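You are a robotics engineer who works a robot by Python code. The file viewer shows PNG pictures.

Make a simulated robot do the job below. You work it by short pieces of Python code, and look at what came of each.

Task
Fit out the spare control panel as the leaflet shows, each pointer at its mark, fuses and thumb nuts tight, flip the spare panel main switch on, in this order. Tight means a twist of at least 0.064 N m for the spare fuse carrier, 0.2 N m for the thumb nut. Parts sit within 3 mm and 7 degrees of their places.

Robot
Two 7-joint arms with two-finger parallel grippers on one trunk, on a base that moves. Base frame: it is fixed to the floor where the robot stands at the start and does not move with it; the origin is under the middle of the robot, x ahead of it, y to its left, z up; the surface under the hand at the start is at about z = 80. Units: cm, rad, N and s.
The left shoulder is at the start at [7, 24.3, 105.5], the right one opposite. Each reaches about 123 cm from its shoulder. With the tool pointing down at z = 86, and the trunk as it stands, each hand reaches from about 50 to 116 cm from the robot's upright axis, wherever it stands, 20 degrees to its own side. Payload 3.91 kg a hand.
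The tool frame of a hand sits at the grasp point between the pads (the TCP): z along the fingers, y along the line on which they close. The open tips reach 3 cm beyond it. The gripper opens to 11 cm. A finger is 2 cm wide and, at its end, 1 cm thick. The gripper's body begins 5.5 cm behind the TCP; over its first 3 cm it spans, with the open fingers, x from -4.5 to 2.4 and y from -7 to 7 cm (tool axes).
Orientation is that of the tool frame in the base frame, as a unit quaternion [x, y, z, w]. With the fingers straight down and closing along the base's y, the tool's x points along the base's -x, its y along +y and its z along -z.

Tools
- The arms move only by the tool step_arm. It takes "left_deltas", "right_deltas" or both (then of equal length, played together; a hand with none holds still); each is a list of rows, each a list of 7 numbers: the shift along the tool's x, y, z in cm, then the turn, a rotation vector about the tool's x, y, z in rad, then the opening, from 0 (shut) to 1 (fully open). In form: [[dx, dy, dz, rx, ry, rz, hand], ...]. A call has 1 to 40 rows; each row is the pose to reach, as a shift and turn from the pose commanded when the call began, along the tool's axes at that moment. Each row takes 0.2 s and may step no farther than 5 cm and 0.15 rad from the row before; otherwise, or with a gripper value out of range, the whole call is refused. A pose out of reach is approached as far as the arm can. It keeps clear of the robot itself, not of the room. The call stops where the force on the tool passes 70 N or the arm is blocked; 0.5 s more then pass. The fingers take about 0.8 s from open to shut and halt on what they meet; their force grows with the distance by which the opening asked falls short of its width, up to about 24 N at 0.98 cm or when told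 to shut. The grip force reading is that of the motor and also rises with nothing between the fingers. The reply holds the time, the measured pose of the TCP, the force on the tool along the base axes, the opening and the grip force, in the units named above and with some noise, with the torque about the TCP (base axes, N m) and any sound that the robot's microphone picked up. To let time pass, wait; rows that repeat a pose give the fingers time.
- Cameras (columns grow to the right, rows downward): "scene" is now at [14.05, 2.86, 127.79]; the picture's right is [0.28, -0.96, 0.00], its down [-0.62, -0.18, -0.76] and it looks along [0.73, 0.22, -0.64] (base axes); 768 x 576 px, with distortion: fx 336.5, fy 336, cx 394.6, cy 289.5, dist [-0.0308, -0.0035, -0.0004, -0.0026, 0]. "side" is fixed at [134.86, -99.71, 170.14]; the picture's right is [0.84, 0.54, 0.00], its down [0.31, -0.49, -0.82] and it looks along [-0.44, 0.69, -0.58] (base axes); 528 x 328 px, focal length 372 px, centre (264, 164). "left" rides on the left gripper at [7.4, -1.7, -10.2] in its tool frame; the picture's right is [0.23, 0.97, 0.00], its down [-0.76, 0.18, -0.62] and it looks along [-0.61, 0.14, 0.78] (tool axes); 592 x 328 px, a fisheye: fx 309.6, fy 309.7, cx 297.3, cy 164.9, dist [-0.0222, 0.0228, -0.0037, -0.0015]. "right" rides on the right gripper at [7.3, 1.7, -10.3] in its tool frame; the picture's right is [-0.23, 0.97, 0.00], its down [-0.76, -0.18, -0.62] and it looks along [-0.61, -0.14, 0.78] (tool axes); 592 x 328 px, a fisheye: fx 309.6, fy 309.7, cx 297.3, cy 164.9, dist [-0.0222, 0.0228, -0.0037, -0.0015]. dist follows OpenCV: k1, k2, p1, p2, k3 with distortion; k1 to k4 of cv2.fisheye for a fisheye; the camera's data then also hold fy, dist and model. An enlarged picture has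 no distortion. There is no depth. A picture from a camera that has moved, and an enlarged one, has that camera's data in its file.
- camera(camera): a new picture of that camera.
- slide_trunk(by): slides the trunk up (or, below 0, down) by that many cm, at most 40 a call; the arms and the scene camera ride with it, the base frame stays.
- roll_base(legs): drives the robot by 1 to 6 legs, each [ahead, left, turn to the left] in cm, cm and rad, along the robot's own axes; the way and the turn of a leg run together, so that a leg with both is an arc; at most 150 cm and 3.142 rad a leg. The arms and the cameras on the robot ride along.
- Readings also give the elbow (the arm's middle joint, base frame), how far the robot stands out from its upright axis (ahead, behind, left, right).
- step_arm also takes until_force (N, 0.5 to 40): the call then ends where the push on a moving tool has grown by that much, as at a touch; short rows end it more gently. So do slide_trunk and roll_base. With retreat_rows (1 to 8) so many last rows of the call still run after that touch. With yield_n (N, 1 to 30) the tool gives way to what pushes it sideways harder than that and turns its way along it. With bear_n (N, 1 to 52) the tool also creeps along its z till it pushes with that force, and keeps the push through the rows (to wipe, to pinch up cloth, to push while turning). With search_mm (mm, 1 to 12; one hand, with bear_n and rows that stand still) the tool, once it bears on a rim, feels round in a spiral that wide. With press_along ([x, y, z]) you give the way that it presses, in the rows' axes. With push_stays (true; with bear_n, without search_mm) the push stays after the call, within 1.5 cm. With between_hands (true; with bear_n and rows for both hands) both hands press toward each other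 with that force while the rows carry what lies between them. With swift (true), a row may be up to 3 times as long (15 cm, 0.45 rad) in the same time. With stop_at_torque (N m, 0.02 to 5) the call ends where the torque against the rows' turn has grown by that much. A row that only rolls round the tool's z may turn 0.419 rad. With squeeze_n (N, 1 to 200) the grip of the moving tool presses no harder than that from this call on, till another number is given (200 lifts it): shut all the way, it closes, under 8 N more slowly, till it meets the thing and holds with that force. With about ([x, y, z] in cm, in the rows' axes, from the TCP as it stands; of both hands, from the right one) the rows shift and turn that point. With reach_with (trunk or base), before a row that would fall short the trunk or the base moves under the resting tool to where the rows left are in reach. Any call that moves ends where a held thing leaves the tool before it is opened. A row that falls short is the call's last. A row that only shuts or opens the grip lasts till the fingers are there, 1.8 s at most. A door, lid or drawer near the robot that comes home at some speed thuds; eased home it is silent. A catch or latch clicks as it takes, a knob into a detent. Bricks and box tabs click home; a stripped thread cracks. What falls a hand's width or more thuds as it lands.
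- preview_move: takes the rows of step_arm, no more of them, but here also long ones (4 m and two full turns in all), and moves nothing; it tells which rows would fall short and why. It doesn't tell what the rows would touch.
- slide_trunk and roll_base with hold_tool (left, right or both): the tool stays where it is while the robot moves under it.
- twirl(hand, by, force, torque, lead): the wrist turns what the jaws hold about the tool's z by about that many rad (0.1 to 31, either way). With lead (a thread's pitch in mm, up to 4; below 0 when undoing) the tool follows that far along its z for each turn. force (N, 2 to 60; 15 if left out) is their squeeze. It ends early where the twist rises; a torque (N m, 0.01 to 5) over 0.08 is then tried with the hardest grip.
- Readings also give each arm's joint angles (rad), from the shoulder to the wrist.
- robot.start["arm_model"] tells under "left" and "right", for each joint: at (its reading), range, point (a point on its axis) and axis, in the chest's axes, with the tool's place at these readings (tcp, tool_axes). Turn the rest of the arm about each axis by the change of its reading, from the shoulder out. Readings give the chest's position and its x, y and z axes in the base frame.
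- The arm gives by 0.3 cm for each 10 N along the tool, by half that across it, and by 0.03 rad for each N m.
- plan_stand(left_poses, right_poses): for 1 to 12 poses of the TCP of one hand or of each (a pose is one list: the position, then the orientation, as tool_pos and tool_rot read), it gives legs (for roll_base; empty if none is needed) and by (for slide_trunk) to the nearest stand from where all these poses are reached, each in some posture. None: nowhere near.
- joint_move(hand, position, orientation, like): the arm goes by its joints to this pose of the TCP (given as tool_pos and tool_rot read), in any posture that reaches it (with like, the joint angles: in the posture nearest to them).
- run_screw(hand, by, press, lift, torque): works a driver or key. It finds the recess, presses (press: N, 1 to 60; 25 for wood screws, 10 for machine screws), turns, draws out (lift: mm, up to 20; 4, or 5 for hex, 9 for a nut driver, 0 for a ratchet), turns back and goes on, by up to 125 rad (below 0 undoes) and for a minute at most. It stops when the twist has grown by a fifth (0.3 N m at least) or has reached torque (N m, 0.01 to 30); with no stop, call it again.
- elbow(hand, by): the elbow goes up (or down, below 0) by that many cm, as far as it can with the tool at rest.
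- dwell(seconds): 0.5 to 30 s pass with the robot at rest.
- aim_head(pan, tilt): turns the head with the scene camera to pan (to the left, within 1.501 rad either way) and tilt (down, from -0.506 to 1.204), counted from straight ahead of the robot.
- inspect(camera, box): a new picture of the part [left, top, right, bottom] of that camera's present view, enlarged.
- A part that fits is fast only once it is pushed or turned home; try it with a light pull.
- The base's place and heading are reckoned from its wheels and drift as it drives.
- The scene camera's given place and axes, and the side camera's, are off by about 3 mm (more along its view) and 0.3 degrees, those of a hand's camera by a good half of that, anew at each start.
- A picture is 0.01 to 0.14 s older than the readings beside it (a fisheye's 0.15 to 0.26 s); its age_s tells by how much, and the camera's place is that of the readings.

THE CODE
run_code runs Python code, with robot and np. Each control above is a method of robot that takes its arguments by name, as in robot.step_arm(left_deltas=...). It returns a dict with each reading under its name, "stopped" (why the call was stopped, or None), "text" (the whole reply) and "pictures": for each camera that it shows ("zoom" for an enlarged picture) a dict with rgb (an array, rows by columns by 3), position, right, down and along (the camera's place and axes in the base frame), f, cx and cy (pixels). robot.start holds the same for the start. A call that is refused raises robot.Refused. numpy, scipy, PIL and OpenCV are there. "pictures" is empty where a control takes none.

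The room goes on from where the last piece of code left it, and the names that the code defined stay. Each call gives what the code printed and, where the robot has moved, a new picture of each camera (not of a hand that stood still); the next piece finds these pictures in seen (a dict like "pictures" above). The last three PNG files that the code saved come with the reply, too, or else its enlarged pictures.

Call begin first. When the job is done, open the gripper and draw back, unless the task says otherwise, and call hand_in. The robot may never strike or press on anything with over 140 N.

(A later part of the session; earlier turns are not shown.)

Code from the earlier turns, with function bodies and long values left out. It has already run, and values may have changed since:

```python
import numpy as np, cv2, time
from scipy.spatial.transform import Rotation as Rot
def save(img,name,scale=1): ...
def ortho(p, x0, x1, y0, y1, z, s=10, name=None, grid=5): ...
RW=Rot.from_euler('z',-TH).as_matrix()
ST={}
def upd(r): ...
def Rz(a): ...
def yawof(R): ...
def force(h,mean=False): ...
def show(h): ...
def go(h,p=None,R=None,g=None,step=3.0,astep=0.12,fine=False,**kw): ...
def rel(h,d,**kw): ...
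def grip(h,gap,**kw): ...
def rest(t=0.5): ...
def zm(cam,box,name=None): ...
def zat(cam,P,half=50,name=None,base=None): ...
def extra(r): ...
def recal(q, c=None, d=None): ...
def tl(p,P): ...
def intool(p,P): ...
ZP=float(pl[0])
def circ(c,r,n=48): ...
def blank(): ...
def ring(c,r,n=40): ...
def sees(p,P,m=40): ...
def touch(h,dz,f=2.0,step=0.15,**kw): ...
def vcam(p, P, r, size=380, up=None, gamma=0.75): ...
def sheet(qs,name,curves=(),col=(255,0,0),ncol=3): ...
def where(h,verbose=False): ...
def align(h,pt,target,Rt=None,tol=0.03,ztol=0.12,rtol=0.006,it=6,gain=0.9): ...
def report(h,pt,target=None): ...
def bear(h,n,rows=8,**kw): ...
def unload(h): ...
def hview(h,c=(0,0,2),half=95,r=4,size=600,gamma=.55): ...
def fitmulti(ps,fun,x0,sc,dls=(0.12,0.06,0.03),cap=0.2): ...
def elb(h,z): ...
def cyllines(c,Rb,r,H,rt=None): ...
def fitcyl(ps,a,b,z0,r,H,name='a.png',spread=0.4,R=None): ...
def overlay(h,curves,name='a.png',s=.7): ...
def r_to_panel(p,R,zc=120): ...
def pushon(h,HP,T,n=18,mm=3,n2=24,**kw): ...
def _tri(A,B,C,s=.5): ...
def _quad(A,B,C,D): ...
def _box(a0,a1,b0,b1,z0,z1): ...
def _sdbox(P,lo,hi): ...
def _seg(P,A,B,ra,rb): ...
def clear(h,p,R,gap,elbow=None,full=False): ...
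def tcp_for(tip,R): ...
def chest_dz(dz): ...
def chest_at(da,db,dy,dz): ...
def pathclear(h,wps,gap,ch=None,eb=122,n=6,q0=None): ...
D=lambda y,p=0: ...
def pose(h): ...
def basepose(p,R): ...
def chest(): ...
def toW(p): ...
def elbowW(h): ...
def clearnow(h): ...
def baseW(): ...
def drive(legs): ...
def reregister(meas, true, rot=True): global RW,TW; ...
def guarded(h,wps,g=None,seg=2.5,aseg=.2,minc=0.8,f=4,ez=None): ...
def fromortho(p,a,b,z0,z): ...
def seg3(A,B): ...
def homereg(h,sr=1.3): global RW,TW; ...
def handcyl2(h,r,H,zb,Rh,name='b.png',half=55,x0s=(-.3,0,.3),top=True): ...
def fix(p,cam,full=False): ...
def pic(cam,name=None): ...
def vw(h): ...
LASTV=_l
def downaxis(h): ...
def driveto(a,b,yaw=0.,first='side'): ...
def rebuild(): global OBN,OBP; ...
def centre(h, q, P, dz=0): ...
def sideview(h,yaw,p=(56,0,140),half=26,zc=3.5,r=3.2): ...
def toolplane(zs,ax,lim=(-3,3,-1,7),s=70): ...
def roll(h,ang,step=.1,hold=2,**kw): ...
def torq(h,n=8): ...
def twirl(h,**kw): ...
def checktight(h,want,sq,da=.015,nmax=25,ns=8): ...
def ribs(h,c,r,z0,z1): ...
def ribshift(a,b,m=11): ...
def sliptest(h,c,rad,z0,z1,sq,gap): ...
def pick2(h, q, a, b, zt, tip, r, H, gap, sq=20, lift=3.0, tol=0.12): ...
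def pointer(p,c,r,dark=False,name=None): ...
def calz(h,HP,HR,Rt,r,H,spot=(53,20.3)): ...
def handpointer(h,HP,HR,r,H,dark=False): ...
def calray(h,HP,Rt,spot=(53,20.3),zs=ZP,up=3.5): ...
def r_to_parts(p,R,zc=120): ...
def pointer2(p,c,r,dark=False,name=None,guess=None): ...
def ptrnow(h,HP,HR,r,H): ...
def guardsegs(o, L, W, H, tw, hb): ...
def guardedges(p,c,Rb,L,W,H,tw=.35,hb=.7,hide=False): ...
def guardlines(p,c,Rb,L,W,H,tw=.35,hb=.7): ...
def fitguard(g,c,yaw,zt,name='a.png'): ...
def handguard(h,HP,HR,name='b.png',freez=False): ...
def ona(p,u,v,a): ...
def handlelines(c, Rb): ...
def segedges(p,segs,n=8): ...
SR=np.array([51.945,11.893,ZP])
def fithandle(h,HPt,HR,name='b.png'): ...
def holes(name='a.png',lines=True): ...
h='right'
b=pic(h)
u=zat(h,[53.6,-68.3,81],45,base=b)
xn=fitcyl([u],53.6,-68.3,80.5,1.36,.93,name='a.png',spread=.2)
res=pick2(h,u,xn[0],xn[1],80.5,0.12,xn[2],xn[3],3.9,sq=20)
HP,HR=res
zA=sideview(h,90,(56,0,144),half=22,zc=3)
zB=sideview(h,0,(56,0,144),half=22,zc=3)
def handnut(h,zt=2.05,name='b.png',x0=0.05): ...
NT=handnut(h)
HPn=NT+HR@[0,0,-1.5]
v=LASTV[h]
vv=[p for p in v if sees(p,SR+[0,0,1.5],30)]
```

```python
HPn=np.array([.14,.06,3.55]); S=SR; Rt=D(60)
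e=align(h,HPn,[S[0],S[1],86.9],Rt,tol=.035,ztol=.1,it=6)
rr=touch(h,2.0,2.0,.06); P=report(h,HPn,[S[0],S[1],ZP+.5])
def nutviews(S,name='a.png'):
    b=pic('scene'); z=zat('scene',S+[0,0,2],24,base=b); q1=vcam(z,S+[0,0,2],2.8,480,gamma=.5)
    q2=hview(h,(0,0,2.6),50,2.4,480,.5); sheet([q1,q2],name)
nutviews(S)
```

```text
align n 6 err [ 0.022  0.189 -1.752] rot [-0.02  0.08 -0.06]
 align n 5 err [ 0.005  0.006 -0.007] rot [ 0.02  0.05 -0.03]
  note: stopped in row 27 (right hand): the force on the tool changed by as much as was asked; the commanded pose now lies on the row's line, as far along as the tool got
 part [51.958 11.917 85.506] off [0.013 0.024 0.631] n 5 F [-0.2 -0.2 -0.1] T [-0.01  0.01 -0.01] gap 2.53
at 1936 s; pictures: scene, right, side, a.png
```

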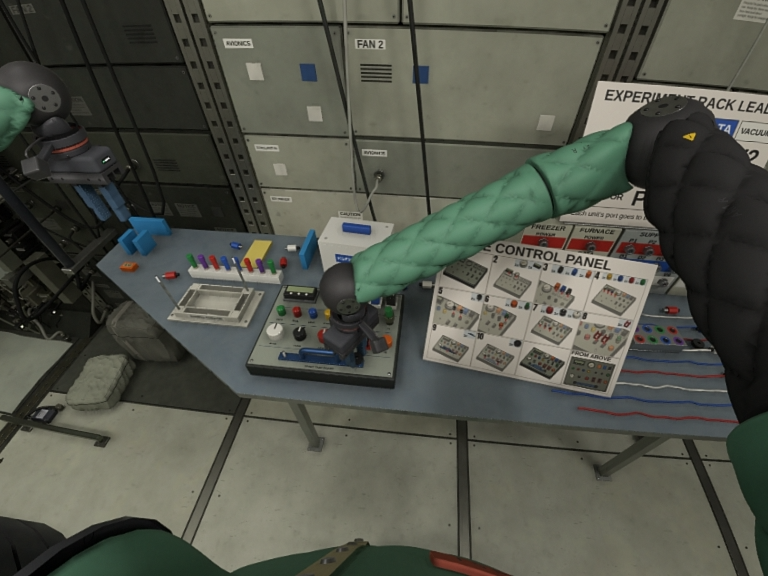

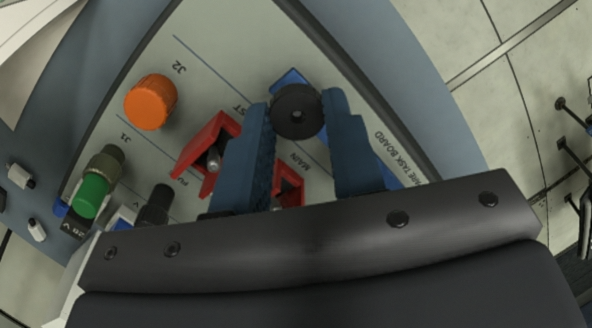

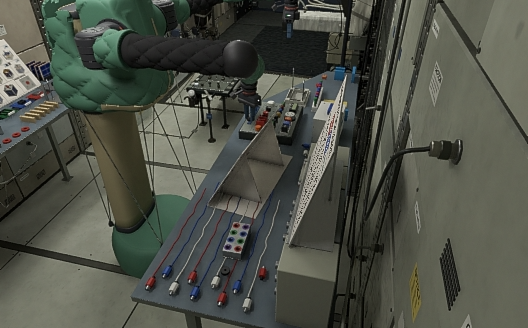

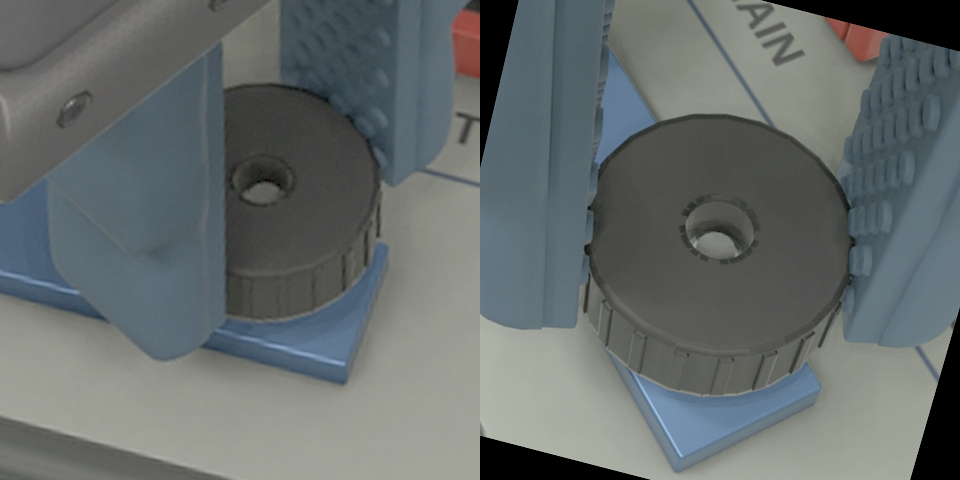

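```python
TN=np.array([S[0],S[1],ZP+.5])
r=bear(h,4,rows=5); P0=report(h,HPn,TN); y0=yawof(LASTV[h][0]['tool'][1])
r=roll(h,1.6,step=.08,hold=2,bear_n=4,about=[float(v) for v in HPn],stop_at_torque=.15); P1=report(h,HPn,TN); y1=yawof(LASTV[h][0]['tool'][1]); show(h)
print('turn',y0-y1,'dz',P1[2]-P0[2]); nutviews(S)
```

```text
bear: 
 part [51.941 11.892 85.333] off [-0.004 -0.001  0.458] n 5 F [-0.5 -0.   4.3] T [0.01 0.03 0.05] gap 2.52
 part [51.938 11.882 85.298] off [-0.007 -0.011  0.423] n 7 F [ 3.4 -2.7  2.9] T [-0.14  0.    0.02] gap 2.52
right p [52.13 11.8  89.  ] yaw -31.6 zax [ 0.    -0.009 -1.   ] F [ 2.9 -2.6  3.1] T [-0.14  0.    0.02] gap 2.52 gf 17.6 elb [ 61. -35. 124.] q [ 1.53  0.24 -1.94  2.04  1.35 -1.26  2.39] stop None
turn 1.6015193565871126 dz -0.035266322772557146
at 1943 s; pictures: scene, right, side, a.png
```

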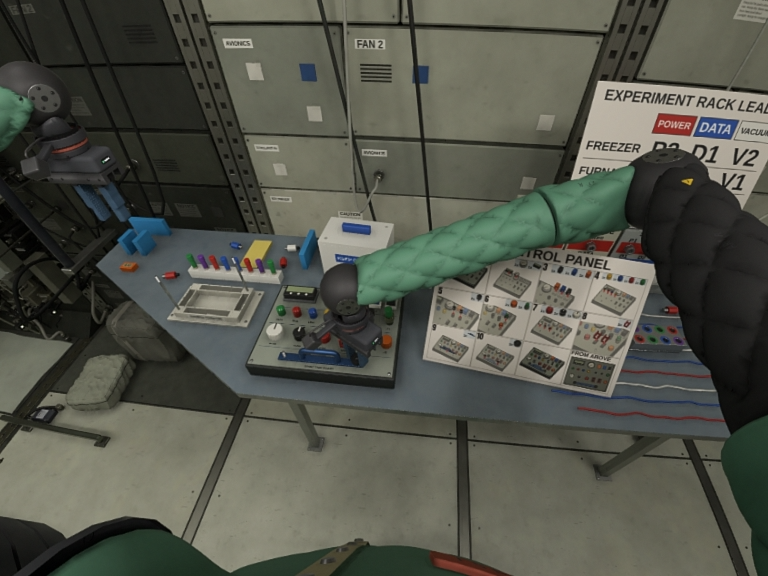

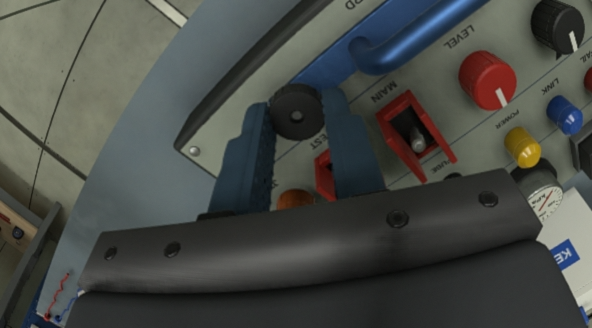

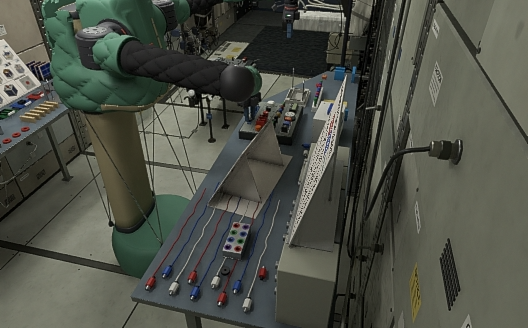

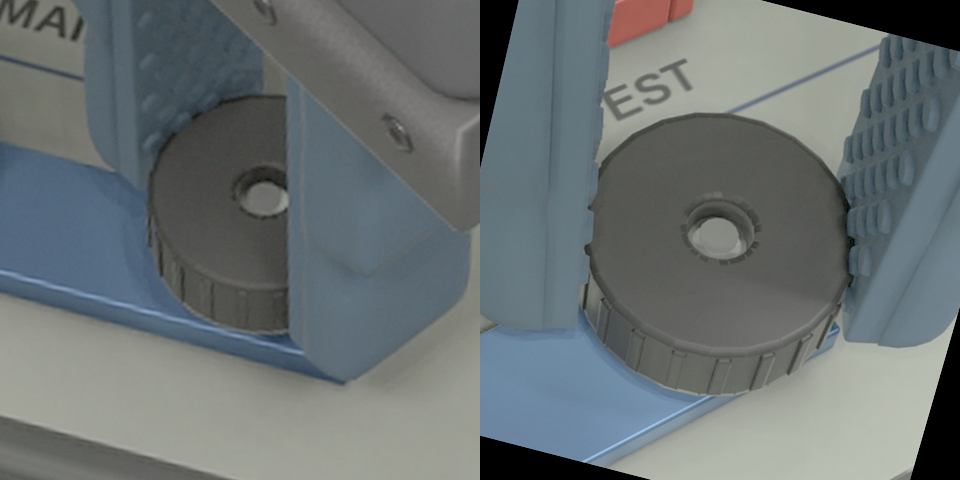

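```python
unload(h); grip(h,3.5); print(clearnow(h)); elb(h,138); go(h,None,D(60)); elb(h,138)
def nuttop(h,S,z0,name='c.png'):
    t,R,n=where(h); v=LASTV[h][0]; d=np.r_[t-v['tool0'][0],Rot.from_matrix(R@v['tool0'][1].T).as_rotvec()]
    z=recal(zat(h,[S[0],S[1],z0+.2],45),d=d)
    def fun(p,x):
        c=np.array([S[0],S[1],x[0]])+x[1]*p['right']*[1,1,0]; P1,N1=ring(c,.363,30); o=p['position']; ph=np.arctan2(o[1]-c[1],o[0]-c[0])
        a=ph+np.pi+np.radians(np.linspace(-50,50,24)); n2=np.c_[np.cos(a),np.sin(a),0*a]; a=ph+np.radians(np.linspace(-50,50,24)); n3=np.c_[np.cos(a),np.sin(a),0*a]
        return np.r_[P1,c+1.335*n2,c+1.335*n3-[0,0,1.0]],np.r_[N1,n2,n3]
    x,s=max((fitmulti([z],fun,[z0+dz,0],[.1,.03],dls=(.08,.04,.025)) for dz in(-.3,-.1,.1)),key=lambda t:t[1]); c=np.array([S[0],S[1],x[0]])
    print(' nut top z %.3f side %.3f score %.2f'%(x[0],x[1],s),'tool',t.round(2)); sheet([vcam(z,c,2.1,400,gamma=.5)],name,[circ(c,.363),circ(c,1.335),circ(c-[0,0,1.0],1.335)],col=(255,255,0)); return x[0]
zn=nuttop(h,S,86.8,'a.png')
def onaxis(h,S,ztop,yaw=60): return align(h,[0,.04,3.0],[S[0],S[1],ztop-1.05],D(yaw),tol=.05,ztol=.08,it=4)
onaxis(h,S,zn); r=twirl(h,by=3.0,force=15,torque=0.3,lead=1.3); print(clearnow(h)); elb(h,138); zn2=nuttop(h,S,zn,'b.png')
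```

```text
[(12.9, 'forearm', 'leaflet'), (14.0, 'fingers', 'leaflet'), (14.2, 'sidebox', 'leaflet')]
 nut top z 86.772 side 0.002 score 0.87 tool [52.19 11.63 88.84]
 align n 4 err [-0.217  0.252 -0.158] rot [-0.08 -0.12  0.01]
 align n 3 err [-0.085 -0.026 -0.01 ] rot [-0.07 -0.14  0.03]
 align n 3 err [-0.01  -0.003 -0.049] rot [-0.05 -0.12  0.04]
twirl: fingers rolled: 3.002 | strokes: 3
right p [51.92 11.9  88.94] yaw 7.8 zax [-0.002  0.    -1.   ] F [-0.3  0.6  0. ] T [-0.02 -0.02  0.  ] gap 4.06 gf 0.0 elb [ 61. -34. 128.] q [ 1.6   0.21 -2.01  2.04  1.39 -1.17  1.72] stop None
[(13.1, 'body', 'leaflet'), (13.4, 'fingers', 'leaflet'), (14.0, 'forearm', 'leaflet')]
 nut top z 86.700 side -0.012 score 0.86 tool [51.82 11.89 88.59]
at 1970 s; pictures: scene, right, side, a.png, b.png
```

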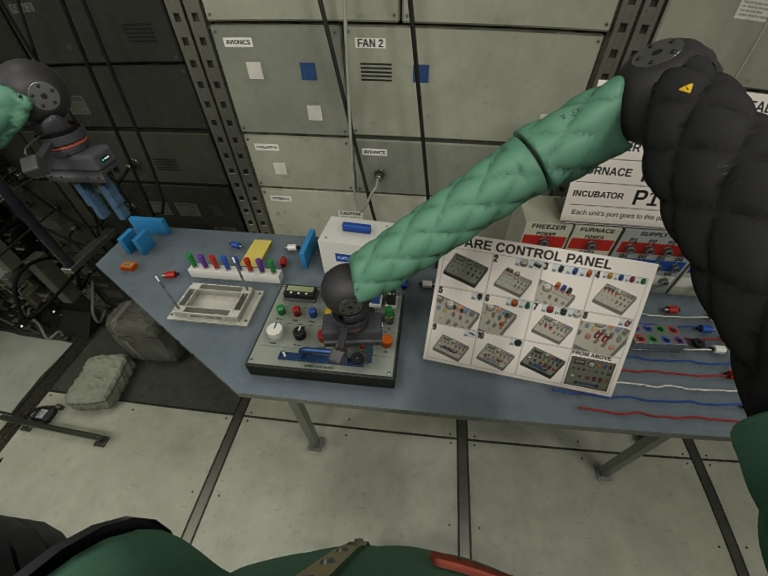

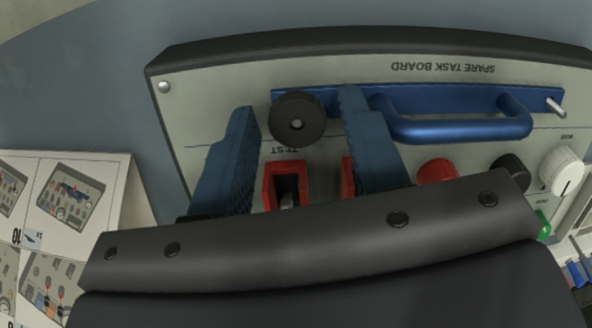

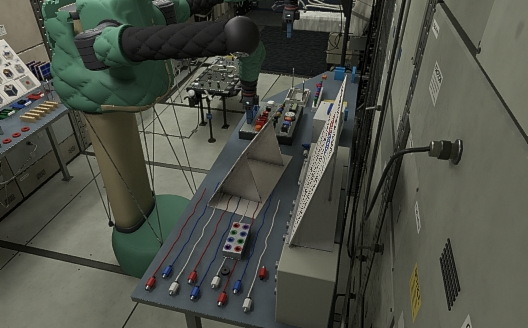

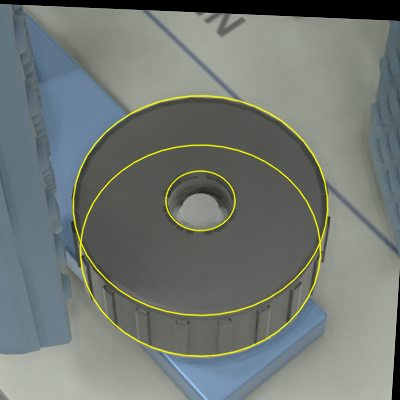

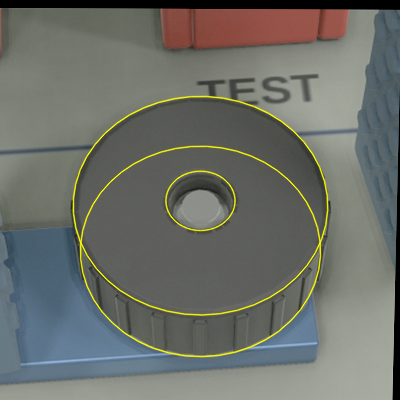

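```python
zn=zn2
for i in range(4):
    grip(h,3.4); go(h,None,D(20)); elb(h,138); onaxis(h,S,zn,20)
    r=twirl(h,by=3.0,force=15,torque=0.3,lead=1.3); elb(h,138); zn=nuttop(h,S,zn,'b.png')
    if r['stopped'] or 'twist' in r['text'] : print(r['text'][-400:]); break
```

```text
align n 5 err [ 0.064  0.1   -0.043] rot [ 0.05 -0.08  0.08]
 align n 5 err [0.069 0.012 0.007] rot [ 0.04 -0.11  0.1 ]
 align n 5 err [0.067 0.013 0.005] rot [ 0.04 -0.11  0.1 ]
 align n 5 err [-0.053  0.035  0.018] rot [ 0.05 -0.09  0.1 ]
 align n 5 err [-0.053 -0.053 -0.027] rot [ 0.03 -0.13  0.09]
twirl: fingers rolled: 3.002 | strokes: 2
right p [51.91 11.85 88.85] yaw -32.1 zax [ 0.003 -0.004 -1.   ] F [ 0.5  0.3 -0.3] T [-0.    0.02  0.  ] gap 3.99 gf 0.1 elb [ 60. -36. 122.] q [ 1.48  0.26 -1.89  2.04  1.32 -1.31  2.39] stop None
 nut top z 86.660 side 0.008 score 0.86 tool [51.83 11.89 88.65]
 align n 5 err [0.067 0.053 0.021] rot [-0.13  0.33 -0.09]
 align n 5 err [-0.03  -0.047 -0.036] rot [-0.02 -0.24 -0.07]
 align n 5 err [-0.057  0.077  0.028] rot [-0.02 -0.23 -0.05]
 align n 5 err [ 0.041 -0.002 -0.017] rot [-0.02 -0.22 -0.06]
twirl: fingers rolled: 3.002 | strokes: 2
right p [51.94 11.83 88.81] yaw -31.6 zax [-0.002 -0.004 -1.   ] F [0.4 0.2 0.4] T [ 0.01  0.01 -0.01] gap 4.01 gf 0.0 elb [ 61. -36. 123.] q [ 1.5   0.25 -1.92  2.03  1.33 -1.28  2.38] stop None
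 nut top z 86.630 side 0.015 score 0.86 tool [51.73 11.93 88.47]
 align n 5 err [ 0.058 -0.002  0.049] rot [ 0.13 -0.36  0.43]
 align n 5 err [ 0.041  0.011 -0.   ] rot [-0.38 -0.04 -0.05]
 align n 5 err [0.041 0.032 0.06 ] rot [ 0.18 -0.03 -0.04]
 align n 5 err [ 0.023  0.012 -0.007] rot [ 0.18  0.01 -0.04]
twirl: fingers rolled: 3.002 | strokes: 2
right p [51.92 11.89 88.83] yaw -32.2 zax [ 0.004 -0.002 -1.   ] F [ 0.4 -0.3  0.1] T [ 0.01 -0.    0.  ] gap 4.1 gf 0.0 elb [ 60. -35. 122.] q [ 1.49  0.25 -1.9   2.04  1.32 -1.3   2.39] stop None
 nut top z 86.571 side 0.016 score 0.85 tool [51.88 11.87 88.57]
 align n 5 err [ 0.038  0.009 -0.052] rot [ 0.06 -0.1  -0.07]
twirl: fingers rolled: 3.002 | strokes: 2
right p [51.83 11.79 88.82] yaw -31.9 zax [ 0.001  0.002 -1.   ] F [0.4 0.5 0.2] T [-0.   -0.01  0.03] gap 4.12 gf 0.0 elb [ 61. -35. 124.] q [ 1.51  0.25 -1.92  2.04  1.34 -1.27  2.4 ] stop None
 nut top z 86.498 side 0.011 score 0.87 tool [51.8  11.88 88.56]
at 2055 s; pictures: scene, right, side, b.png
```

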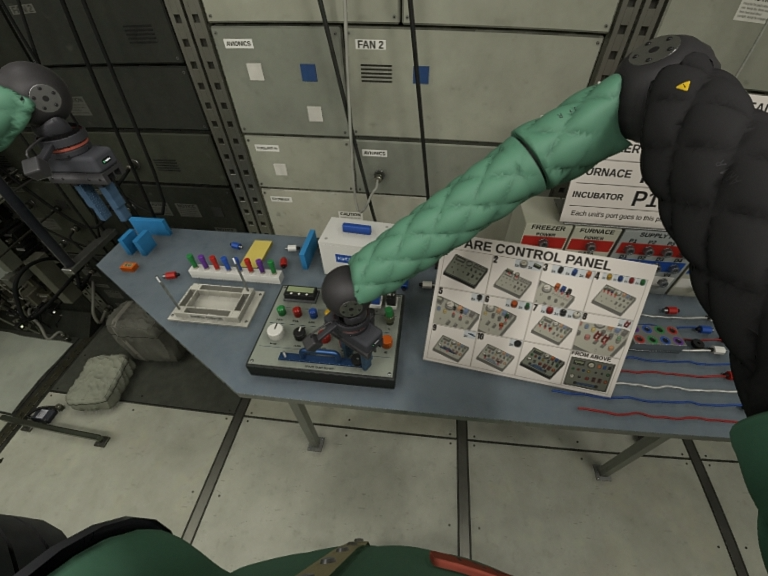

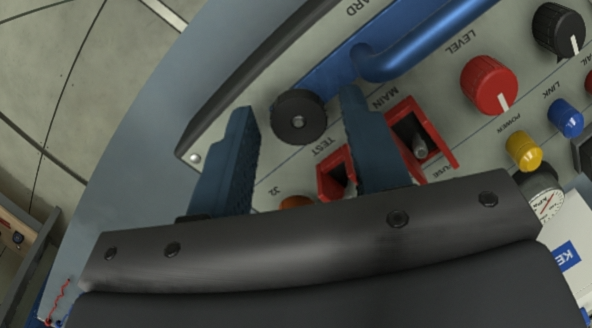

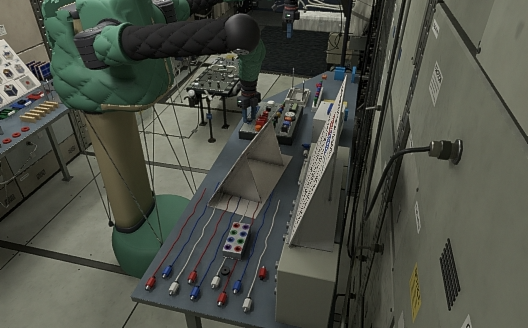

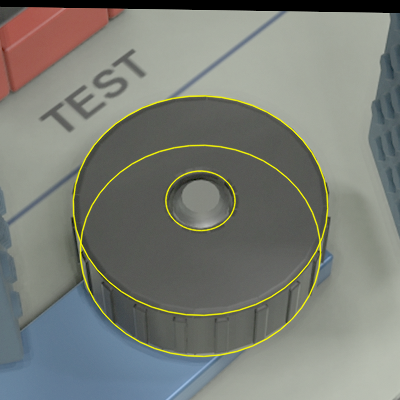

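```python
for i in range(5):
    grip(h,3.5); go(h,None,D(45)); elb(h,137); onaxis(h,S,zn,45)
    r=twirl(h,by=3.0,force=15,torque=0.3,lead=1.0); ex=extra(r); elb(h,137); zn=nuttop(h,S,zn,'b.png')
    if r['stopped'] or 'twist' in ex or 'rolled: 3.0' not in ex: print(ex); break
```

```text
align n 6 err [ 0.061  0.069 -0.154] rot [ 0.26 -0.08 -0.07]
 align n 6 err [ 0.02  -0.046 -0.045] rot [-0.15 -0.23 -0.08]
 align n 6 err [-0.002 -0.014  0.025] rot [-0.22 -0.16 -0.07]
twirl: fingers rolled: 3.002 | strokes: 3
right p [51.87 11.81 88.63] yaw -6.9 zax [ 0.     0.002 -1.   ] F [ 0.2 -0.8  0. ] T [ 0.01  0.02 -0.02] gap 4.04 gf 0.1 elb [ 60. -35. 123.] q [ 1.51  0.24 -1.92  2.04  1.34 -1.27  1.96] stop None
 nut top z 86.451 side 0.006 score 0.87 tool [51.8  11.86 88.45]
 align n 6 err [ 0.052  0.035 -0.153] rot [-0.01  0.27 -0.12]
 align n 6 err [ 0.031  0.063 -0.052] rot [ 0.09 -0.3  -0.08]
 align n 6 err [-0.055 -0.034  0.008] rot [ 0.08  0.13 -0.09]
 align n 6 err [ 0.024 -0.011  0.062] rot [ 0.12  0.13 -0.08]
twirl: fingers rolled: 3.002 | strokes: 3
right p [51.96 11.92 88.52] yaw -7.0 zax [ 0.002 -0.002 -1.   ] F [-0.  -0.4 -0.3] T [-0.   -0.01  0.04] gap 4.05 gf 0.0 elb [ 61. -34. 125.] q [ 1.54  0.23 -1.95  2.04  1.35 -1.24  1.97] stop None
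 nut top z 86.427 side 0.000 score 0.86 tool [51.84 11.89 88.28]
 align n 6 err [-0.021 -0.038  0.095] rot [0.31 0.02 0.02]
 align n 6 err [-0.027 -0.03  -0.045] rot [-0.17 -0.08  0.04]
twirl: fingers rolled: 3.002 | strokes: 3
right p [52.04 11.86 88.53] yaw -6.9 zax [ 0.001  0.004 -1.   ] F [0.1 0.5 0.4] T [ 0.01 -0.    0.03] gap 4.04 gf 0.0 elb [ 61. -35. 124.] q [ 1.52  0.24 -1.94  2.03  1.34 -1.26  1.96] stop None
 nut top z 86.344 side 0.024 score 0.87 tool [51.93 11.86 88.42]
 align n 6 err [-0.073  0.136 -0.065] rot [ 0.22 -0.12  0.04]
 align n 6 err [ 0.03  -0.041 -0.06 ] rot [ 0.26 -0.15  0.05]
 align n 6 err [ 0.021 -0.023 -0.   ] rot [-0.25  0.28  0.05]
twirl: fingers rolled: 3.002 | strokes: 3
right p [51.94 11.94 88.79] yaw -7.0 zax [ 0.01  -0.002 -1.   ] F [ 0.2 -0.7 -0.5] T [ 0.01 -0.01 -0.01] gap 4.09 gf 0.0 elb [ 54. -38. 103.] q [ 1.09  0.3  -1.51  2.04  1.1  -1.69  1.81] stop None
 nut top z 86.381 side 0.028 score 0.86 tool [51.87 11.9  88.64]
 align n 6 err [ 0.028 -0.031 -0.288] rot [-0.38 -0.1  -0.09]
 align n 6 err [ 0.001  0.041 -0.044] rot [ 0.18 -0.13 -0.07]
twirl: fingers rolled: 3.002 | strokes: 3
right p [51.85 11.98 88.81] yaw -6.4 zax [ 0.002 -0.    -1.   ] F [-0.1 -0.5 -0.6] T [-0.02  0.03 -0.03] gap 3.96 gf 0.1 elb [ 60. -36. 120.] q [ 1.44  0.26 -1.86  2.04  1.31 -1.34  1.93] stop None
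 nut top z 86.343 side 0.026 score 0.84 tool [51.87 11.91 88.58]
at 2179 s; pictures: scene, right, side, b.png
```

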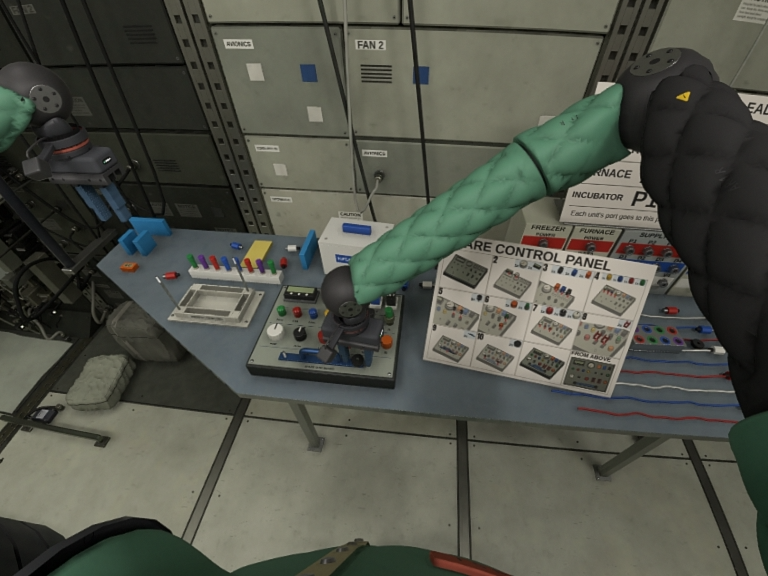

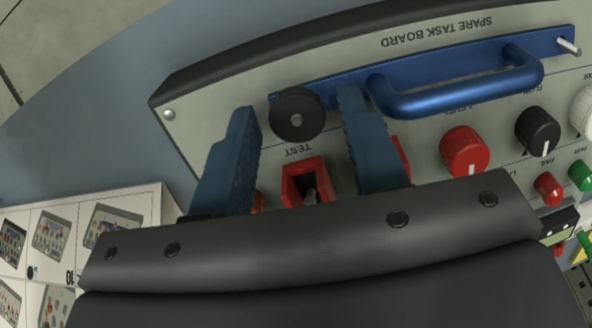

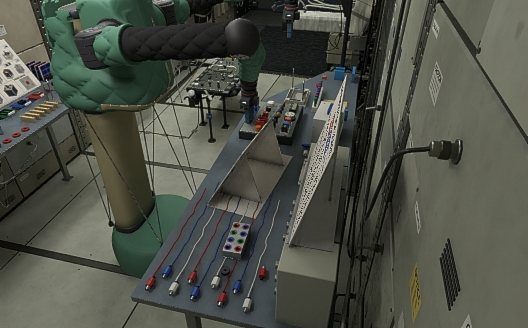

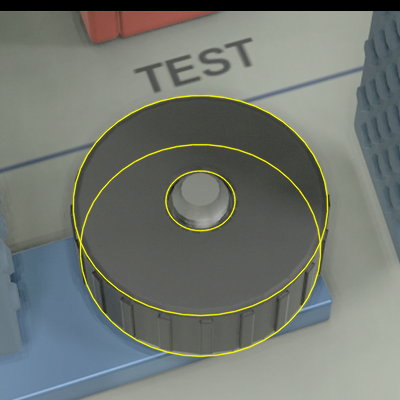

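```python
print('closest pass',clear(h,[51.94,11.94,88.79],D(-7),4.1,[54,-38,103]))
def stroke(h,S,zn,y0=110,ang=2.0,tq=.3,sq=24,ez=137,step=.1):
    grip(h,3.5); go(h,None,D(y0),astep=.14); elb(h,ez); onaxis(h,S,zn,y0)
    grip(h,0,squeeze_n=sq); ya=yawof(pose(h)[1]); T0=(RW@ST[h+'_wrist_torque']).copy()
    r=roll(h,ang,step=step,hold=0,stop_at_torque=tq); T1=RW@ST[h+'_wrist_torque']
    turned=(ya-yawof(pose(h)[1]))%(2*np.pi); print(' stroke turned %.2f'%turned,'Tz %.2f -> %.2f'%(T0[2],T1[2]),'F',force(h).round(1),'gf',ST[h+'_gripper_force'],'elbow',elbowW(h).round(0),'stopped',r['stopped']); return r,turned
r,tn=stroke(h,S,zn)
nutviews(S)
```

```text
closest pass [(3.5, 'forearm', 'leaflet'), (13.4, 'fingers', 'leaflet'), (13.5, 'body', 'leaflet')]
 align n 8 err [-0.032  0.004 -0.28 ] rot [ 0.36 -0.1   0.25]
 align n 8 err [ 0.049  0.006 -0.098] rot [-0.09 -0.2  -0.21]
 align n 7 err [-0.036  0.042  0.039] rot [-0.09 -0.16 -0.2 ]
 align n 7 err [-0.038  0.041  0.036] rot [-0.09 -0.16 -0.2 ]
 align n 8 err [-0.041 -0.041 -0.014] rot [-0.08 -0.2  -0.2 ]
  note: stopped in row 4 (right hand): the torque grew by the amount asked; the commanded pose is now the measured one
 stroke turned 0.31 Tz -0.02 -> -0.11 F [-1.   0.2 -0.1] gf 24.4 elbow [ 60. -28. 138.] stopped stopped in row 4 (right hand): the torque grew by the amount asked; the commanded pose is now the measured one
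at 2191 s; pictures: scene, right, side, a.png
```

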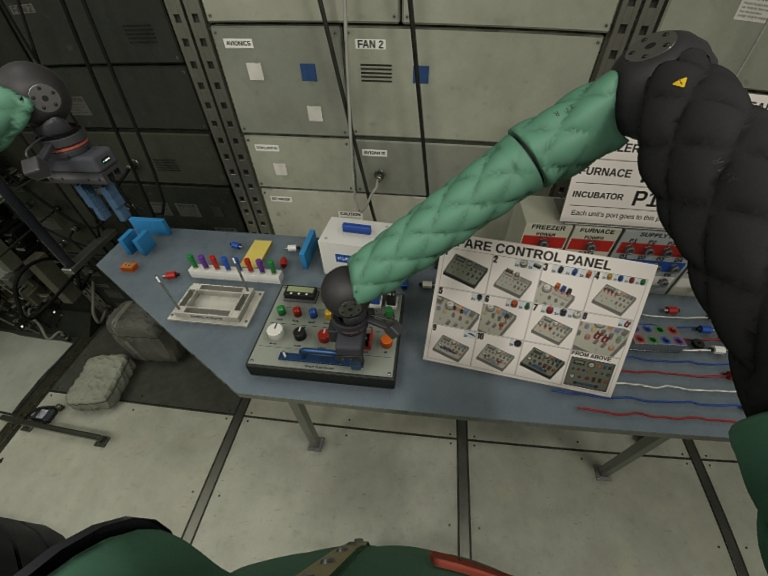

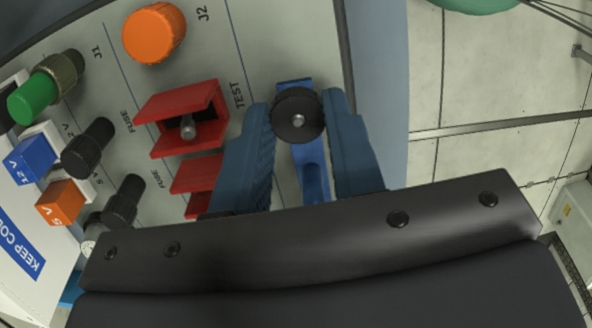

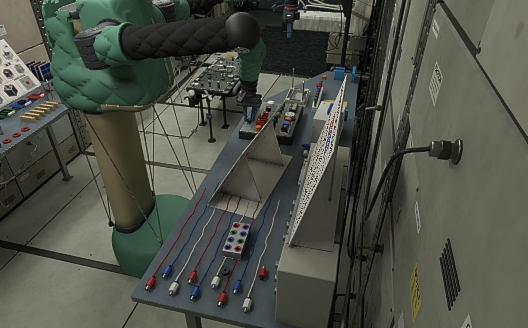

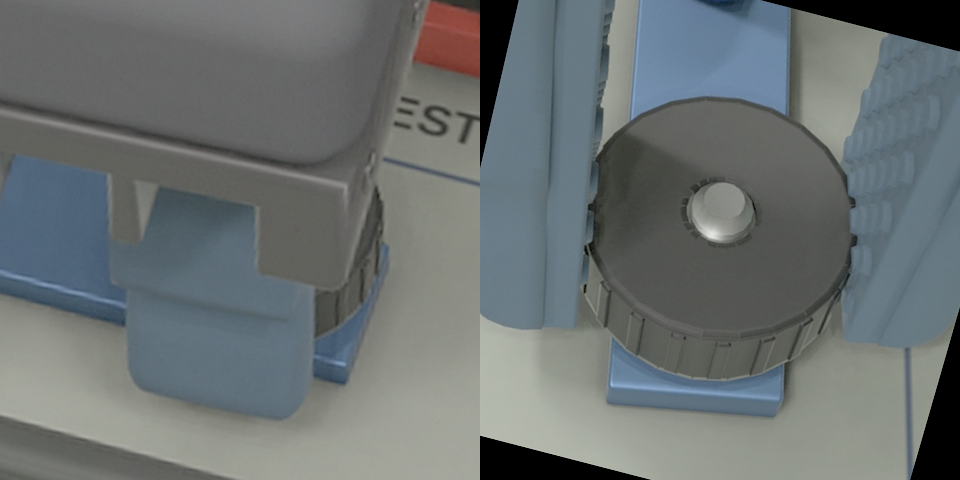

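```python
grip(h,3.6); rest(.5)
sliptest(h,[S[0],S[1]],1.34,zn-.85,zn-.2,24,3.6); blank()
```

```text
gf 24.2 torques [0.23, 0.29, 0.31]
rolled -7.7 ribs moved (-6.1, 0.98)
at 2197 s; pictures: scene, right, side
```

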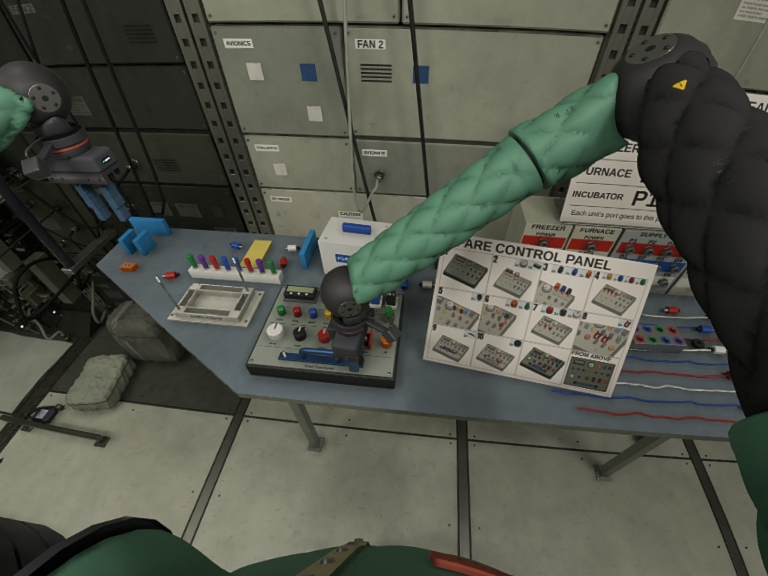

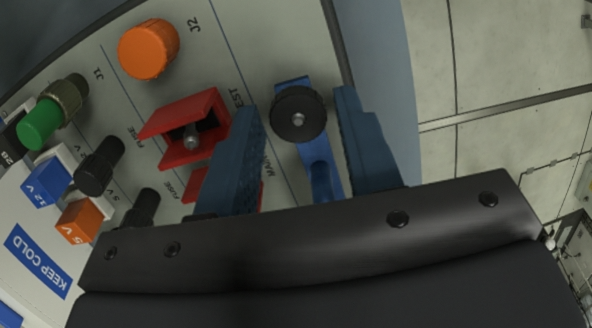

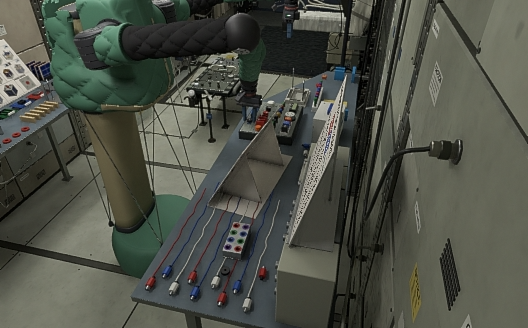

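```python
def holdtest(h,S,zn,ang=.045,n=1):
    Ra=ribs(h,S[:2],1.34,zn-.85,zn-.2); grip(h,0,squeeze_n=24); T0=(RW@ST[h+'_wrist_torque'])[2]; out=[]
    for i in range(n):
        roll(h,ang,step=ang,hold=0); out.append(round(float((RW@ST[h+'_wrist_torque'])[2]),2))
    Fv=force(h); grip(h,3.6); Rb=ribs(h,S[:2],1.34,zn-.85,zn-.2)
    print('T0 %.2f'%T0,'torques',out,'F',Fv.round(1),'rolled %.1f'%np.degrees(yawof(Rb[2]['tool'][1])-yawof(Ra[2]['tool'][1])),'ribs moved',ribshift(Ra,Rb))
onaxis(h,S,zn,84); holdtest(h,S,zn); zn=nuttop(h,S,zn,'b.png')
```

```text
align n 2 err [-0.037 -0.041 -0.08 ] rot [ 0.27 -0.07 -1.03]
 align n 2 err [ 0.065 -0.008  0.079] rot [-0.08 -0.15  0.47]
 align n 2 err [-0.081  0.026 -0.003] rot [-0.11  0.23 -0.05]
 align n 2 err [-0.009  0.066  0.021] rot [-0.19  0.28 -0.03]
 align n 2 err [-0.015 -0.051  0.008] rot [-0.14  0.28 -0.04]
T0 -0.01 torques [0.3] F [ 0.1 -3.1  0.5] rolled -2.9 ribs moved (-2.4, 0.99)
 nut top z 86.351 side -0.009 score 0.88 tool [52.01 12.01 88.3 ]
at 2206 s; pictures: scene, right, side, b.png
```

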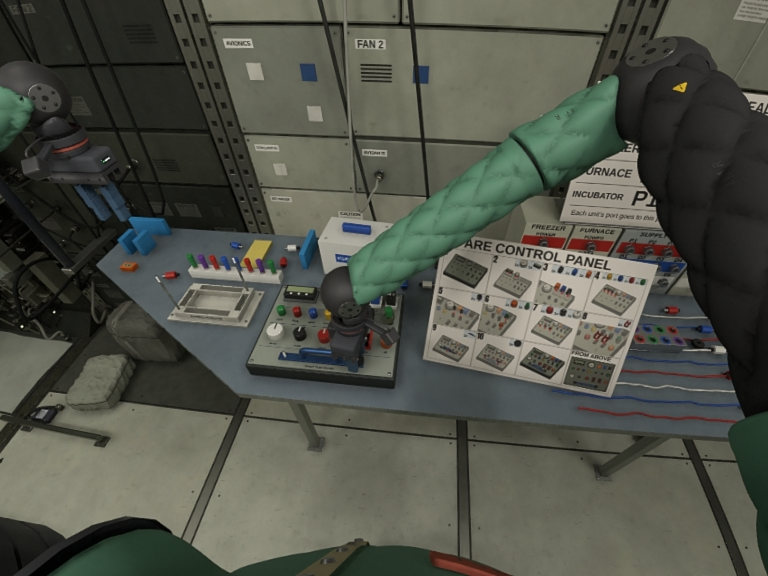

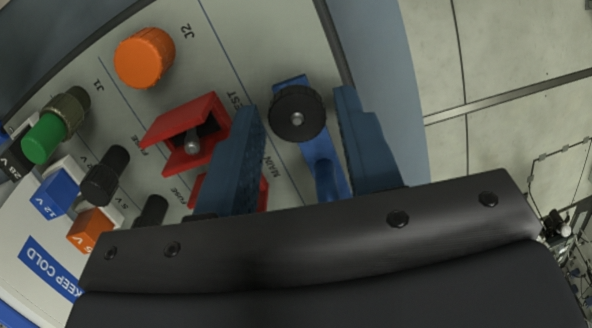

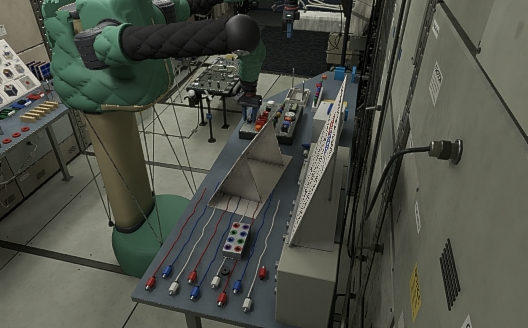

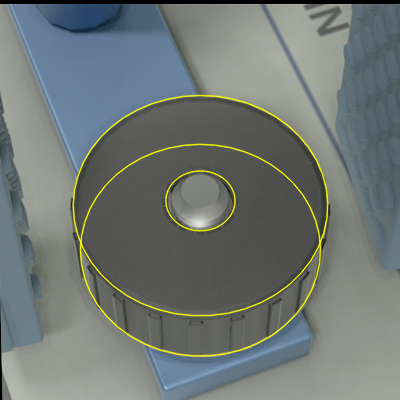

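```python
go(h,None,D(45)); elb(h,137); onaxis(h,S,zn,45); holdtest(h,S,zn,.05,3); blank()
```

```text
align n 6 err [ 0.016 -0.084  0.022] rot [ 0.22 -0.42 -0.21]
 align n 6 err [-0.001  0.036 -0.012] rot [ 0.2   0.02 -0.25]
T0 0.02 torques [0.33, 0.29, 0.24] F [ 2.7 -2.3  0.8] rolled -9.0 ribs moved (-2.4, 0.94)
at 2213 s; pictures: scene, right, side
```

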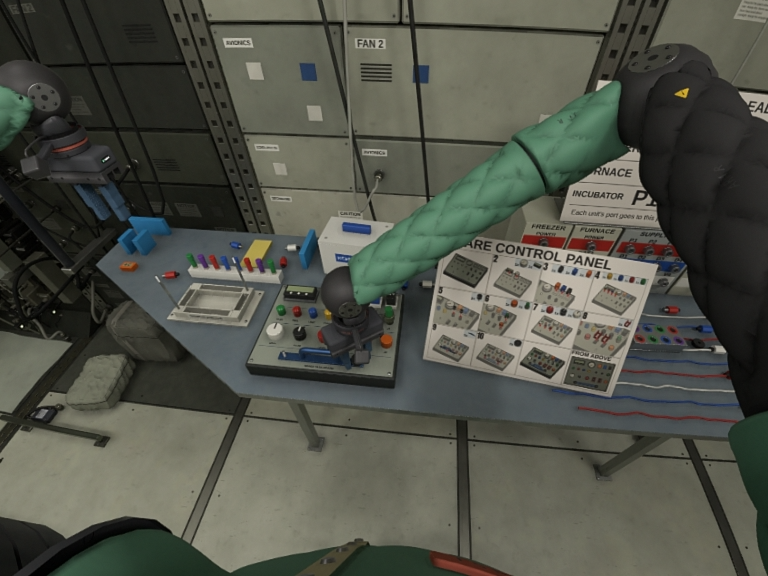

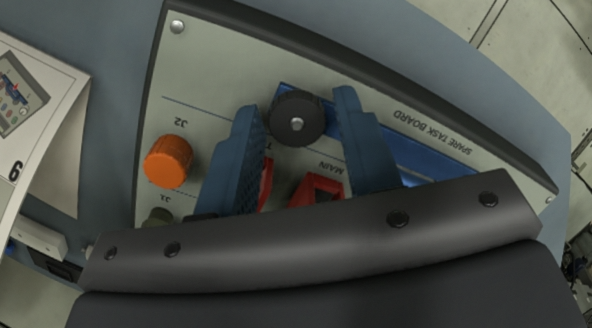

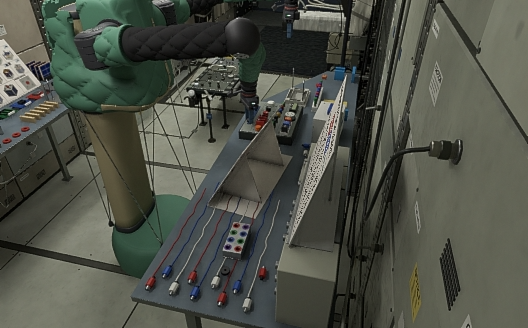

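```python
rel(h,[0,0,7],step=.8); r_to_parts([62,-70.9,99],D(85)); elb(h,127); grip(h,3.8)
ok=guarded(h,[([67.2,-70.9,88],D(85))],seg=4,aseg=.5); rest(.6); b=pic(h); u=zat(h,[67.2,-70.9,81],50,base=b)
def fitnut(u,a,b,zt,name='a.png'):
    def fun(p,x):
        c=np.array([x[0],x[1],zt+x[2]]); P1,N1=ring(c,.363,30); o=p['position']; ph=np.arctan2(o[1]-c[1],o[0]-c[0])
        a=ph+np.pi+np.radians(np.linspace(-75,75,24)); n2=np.c_[np.cos(a),np.sin(a),0*a]; a=ph+np.radians(np.linspace(-60,60,24)); n3=np.c_[np.cos(a),np.sin(a),0*a]
        return np.r_[P1,c+1.335*n2,c+1.335*n3-[0,0,1.0]],np.r_[N1,n2,n3]
    x,s=max((fitmulti([u],fun,[a+da,b+db,0],[.12,.12,1e-6],dls=(.2,.1,.05,.03)) for da,db in[(0,0),(.3,0),(-.3,0),(0,.3),(0,-.3)]),key=lambda t:t[1]); c=np.array([x[0],x[1],zt])
    print(' nut',c.round(3),'score %.2f'%s,'in tool',intool(u,c).round(2)); sheet([vcam(u,c,2.3,400,gamma=.5)],name,[circ(c,.363),circ(c,1.335),circ(c-[0,0,1.0],1.335)],col=(255,255,0)); return c
cn=fitnut(u,67.2,-70.9,81.55); ortho(b,61,74,-80,-63,80.4,36,'b.png',1)
```

```text
at [ 67.2 -70.9  87.9] elbow [ 21. -78. 127.] [(3.9, 'fingers', 'block'), (9.7, 'body', 'block'), (9.7, 'sidebox', 'block')]
 nut [ 67.201 -70.876  81.55 ] score 0.93 in tool [-0.04  0.14  6.56]
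at 2237 s; pictures: scene, right, side, a.png, b.png
```

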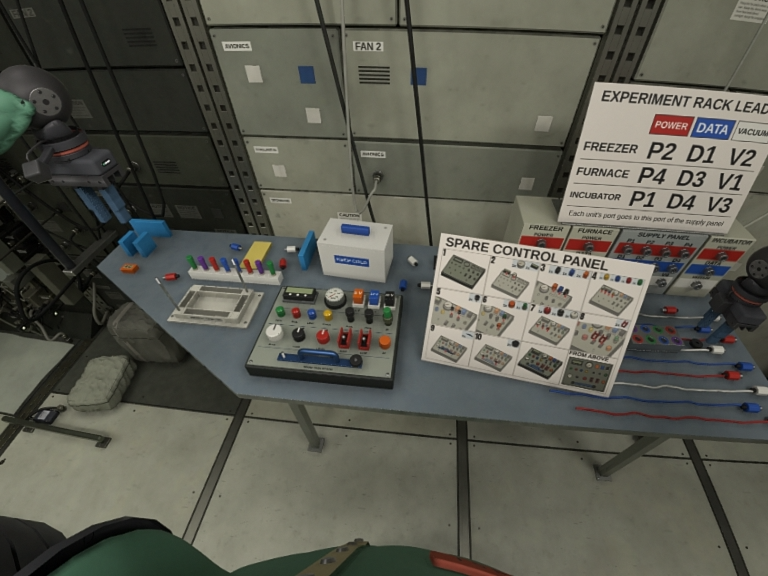

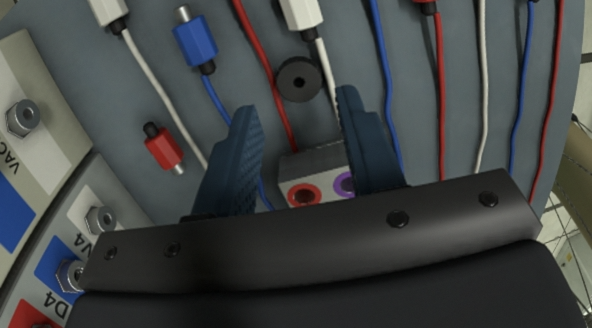

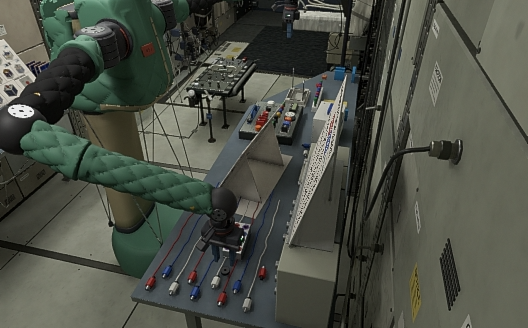

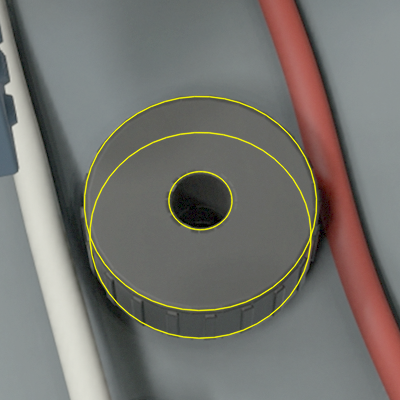

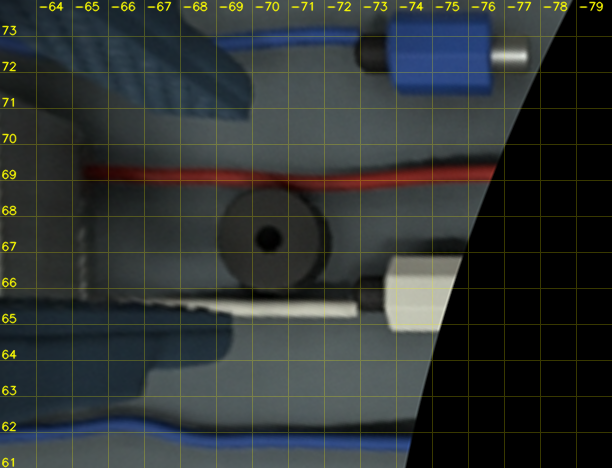

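```python
u85=u; b85=b; z85=zm(h,[230,0,370,140])
grip(h,3.3); ok=guarded(h,[([67.2,-70.9,87],D(8))],seg=4,aseg=.5); rest(.6); b=pic(h); u=zat(h,[67.2,-71.5,81],70,base=b)
cn=fitnut(u,67.2,-70.9,81.55,'c.png')
def fingerfoot(c,yaw,gap,z): 
    return [np.array([c[0],c[1],z])+np.array([[1,s*gap/2,0],[1,s*(gap/2+1),0],[-1,s*(gap/2+1),0],[-1,s*gap/2,0],[1,s*gap/2,0]])@Rz(yaw).T for s in(-1,1)]
cur=fingerfoot(cn,np.radians(8),3.3,81.2)
sheet([vcam(u,[67.2,-71.5,81],4,520,gamma=.55),vcam(z85,[67.2,-71.5,81],4,520,gamma=.55)],'a.png',cur,col=(255,255,0)); print(clear(h,[67.2,-70.9,83.6],D(8),3.3,elbowW(h)))
```

```text
at [ 67.3 -71.   87. ] elbow [ 21. -78. 126.] [(2.2, 'fingers', 'block'), (8.5, 'body', 'block'), (8.8, 'sidebox', 'block')]
 nut [ 67.165 -70.989  81.55 ] score 0.90 in tool [ 0.14 -0.01  5.44]
[(1.6, 'fingers', 'block'), (5.2, 'body', 'block'), (5.5, 'sidebox', 'block')]
at 2245 s; pictures: scene, right, side, c.png, a.png
```

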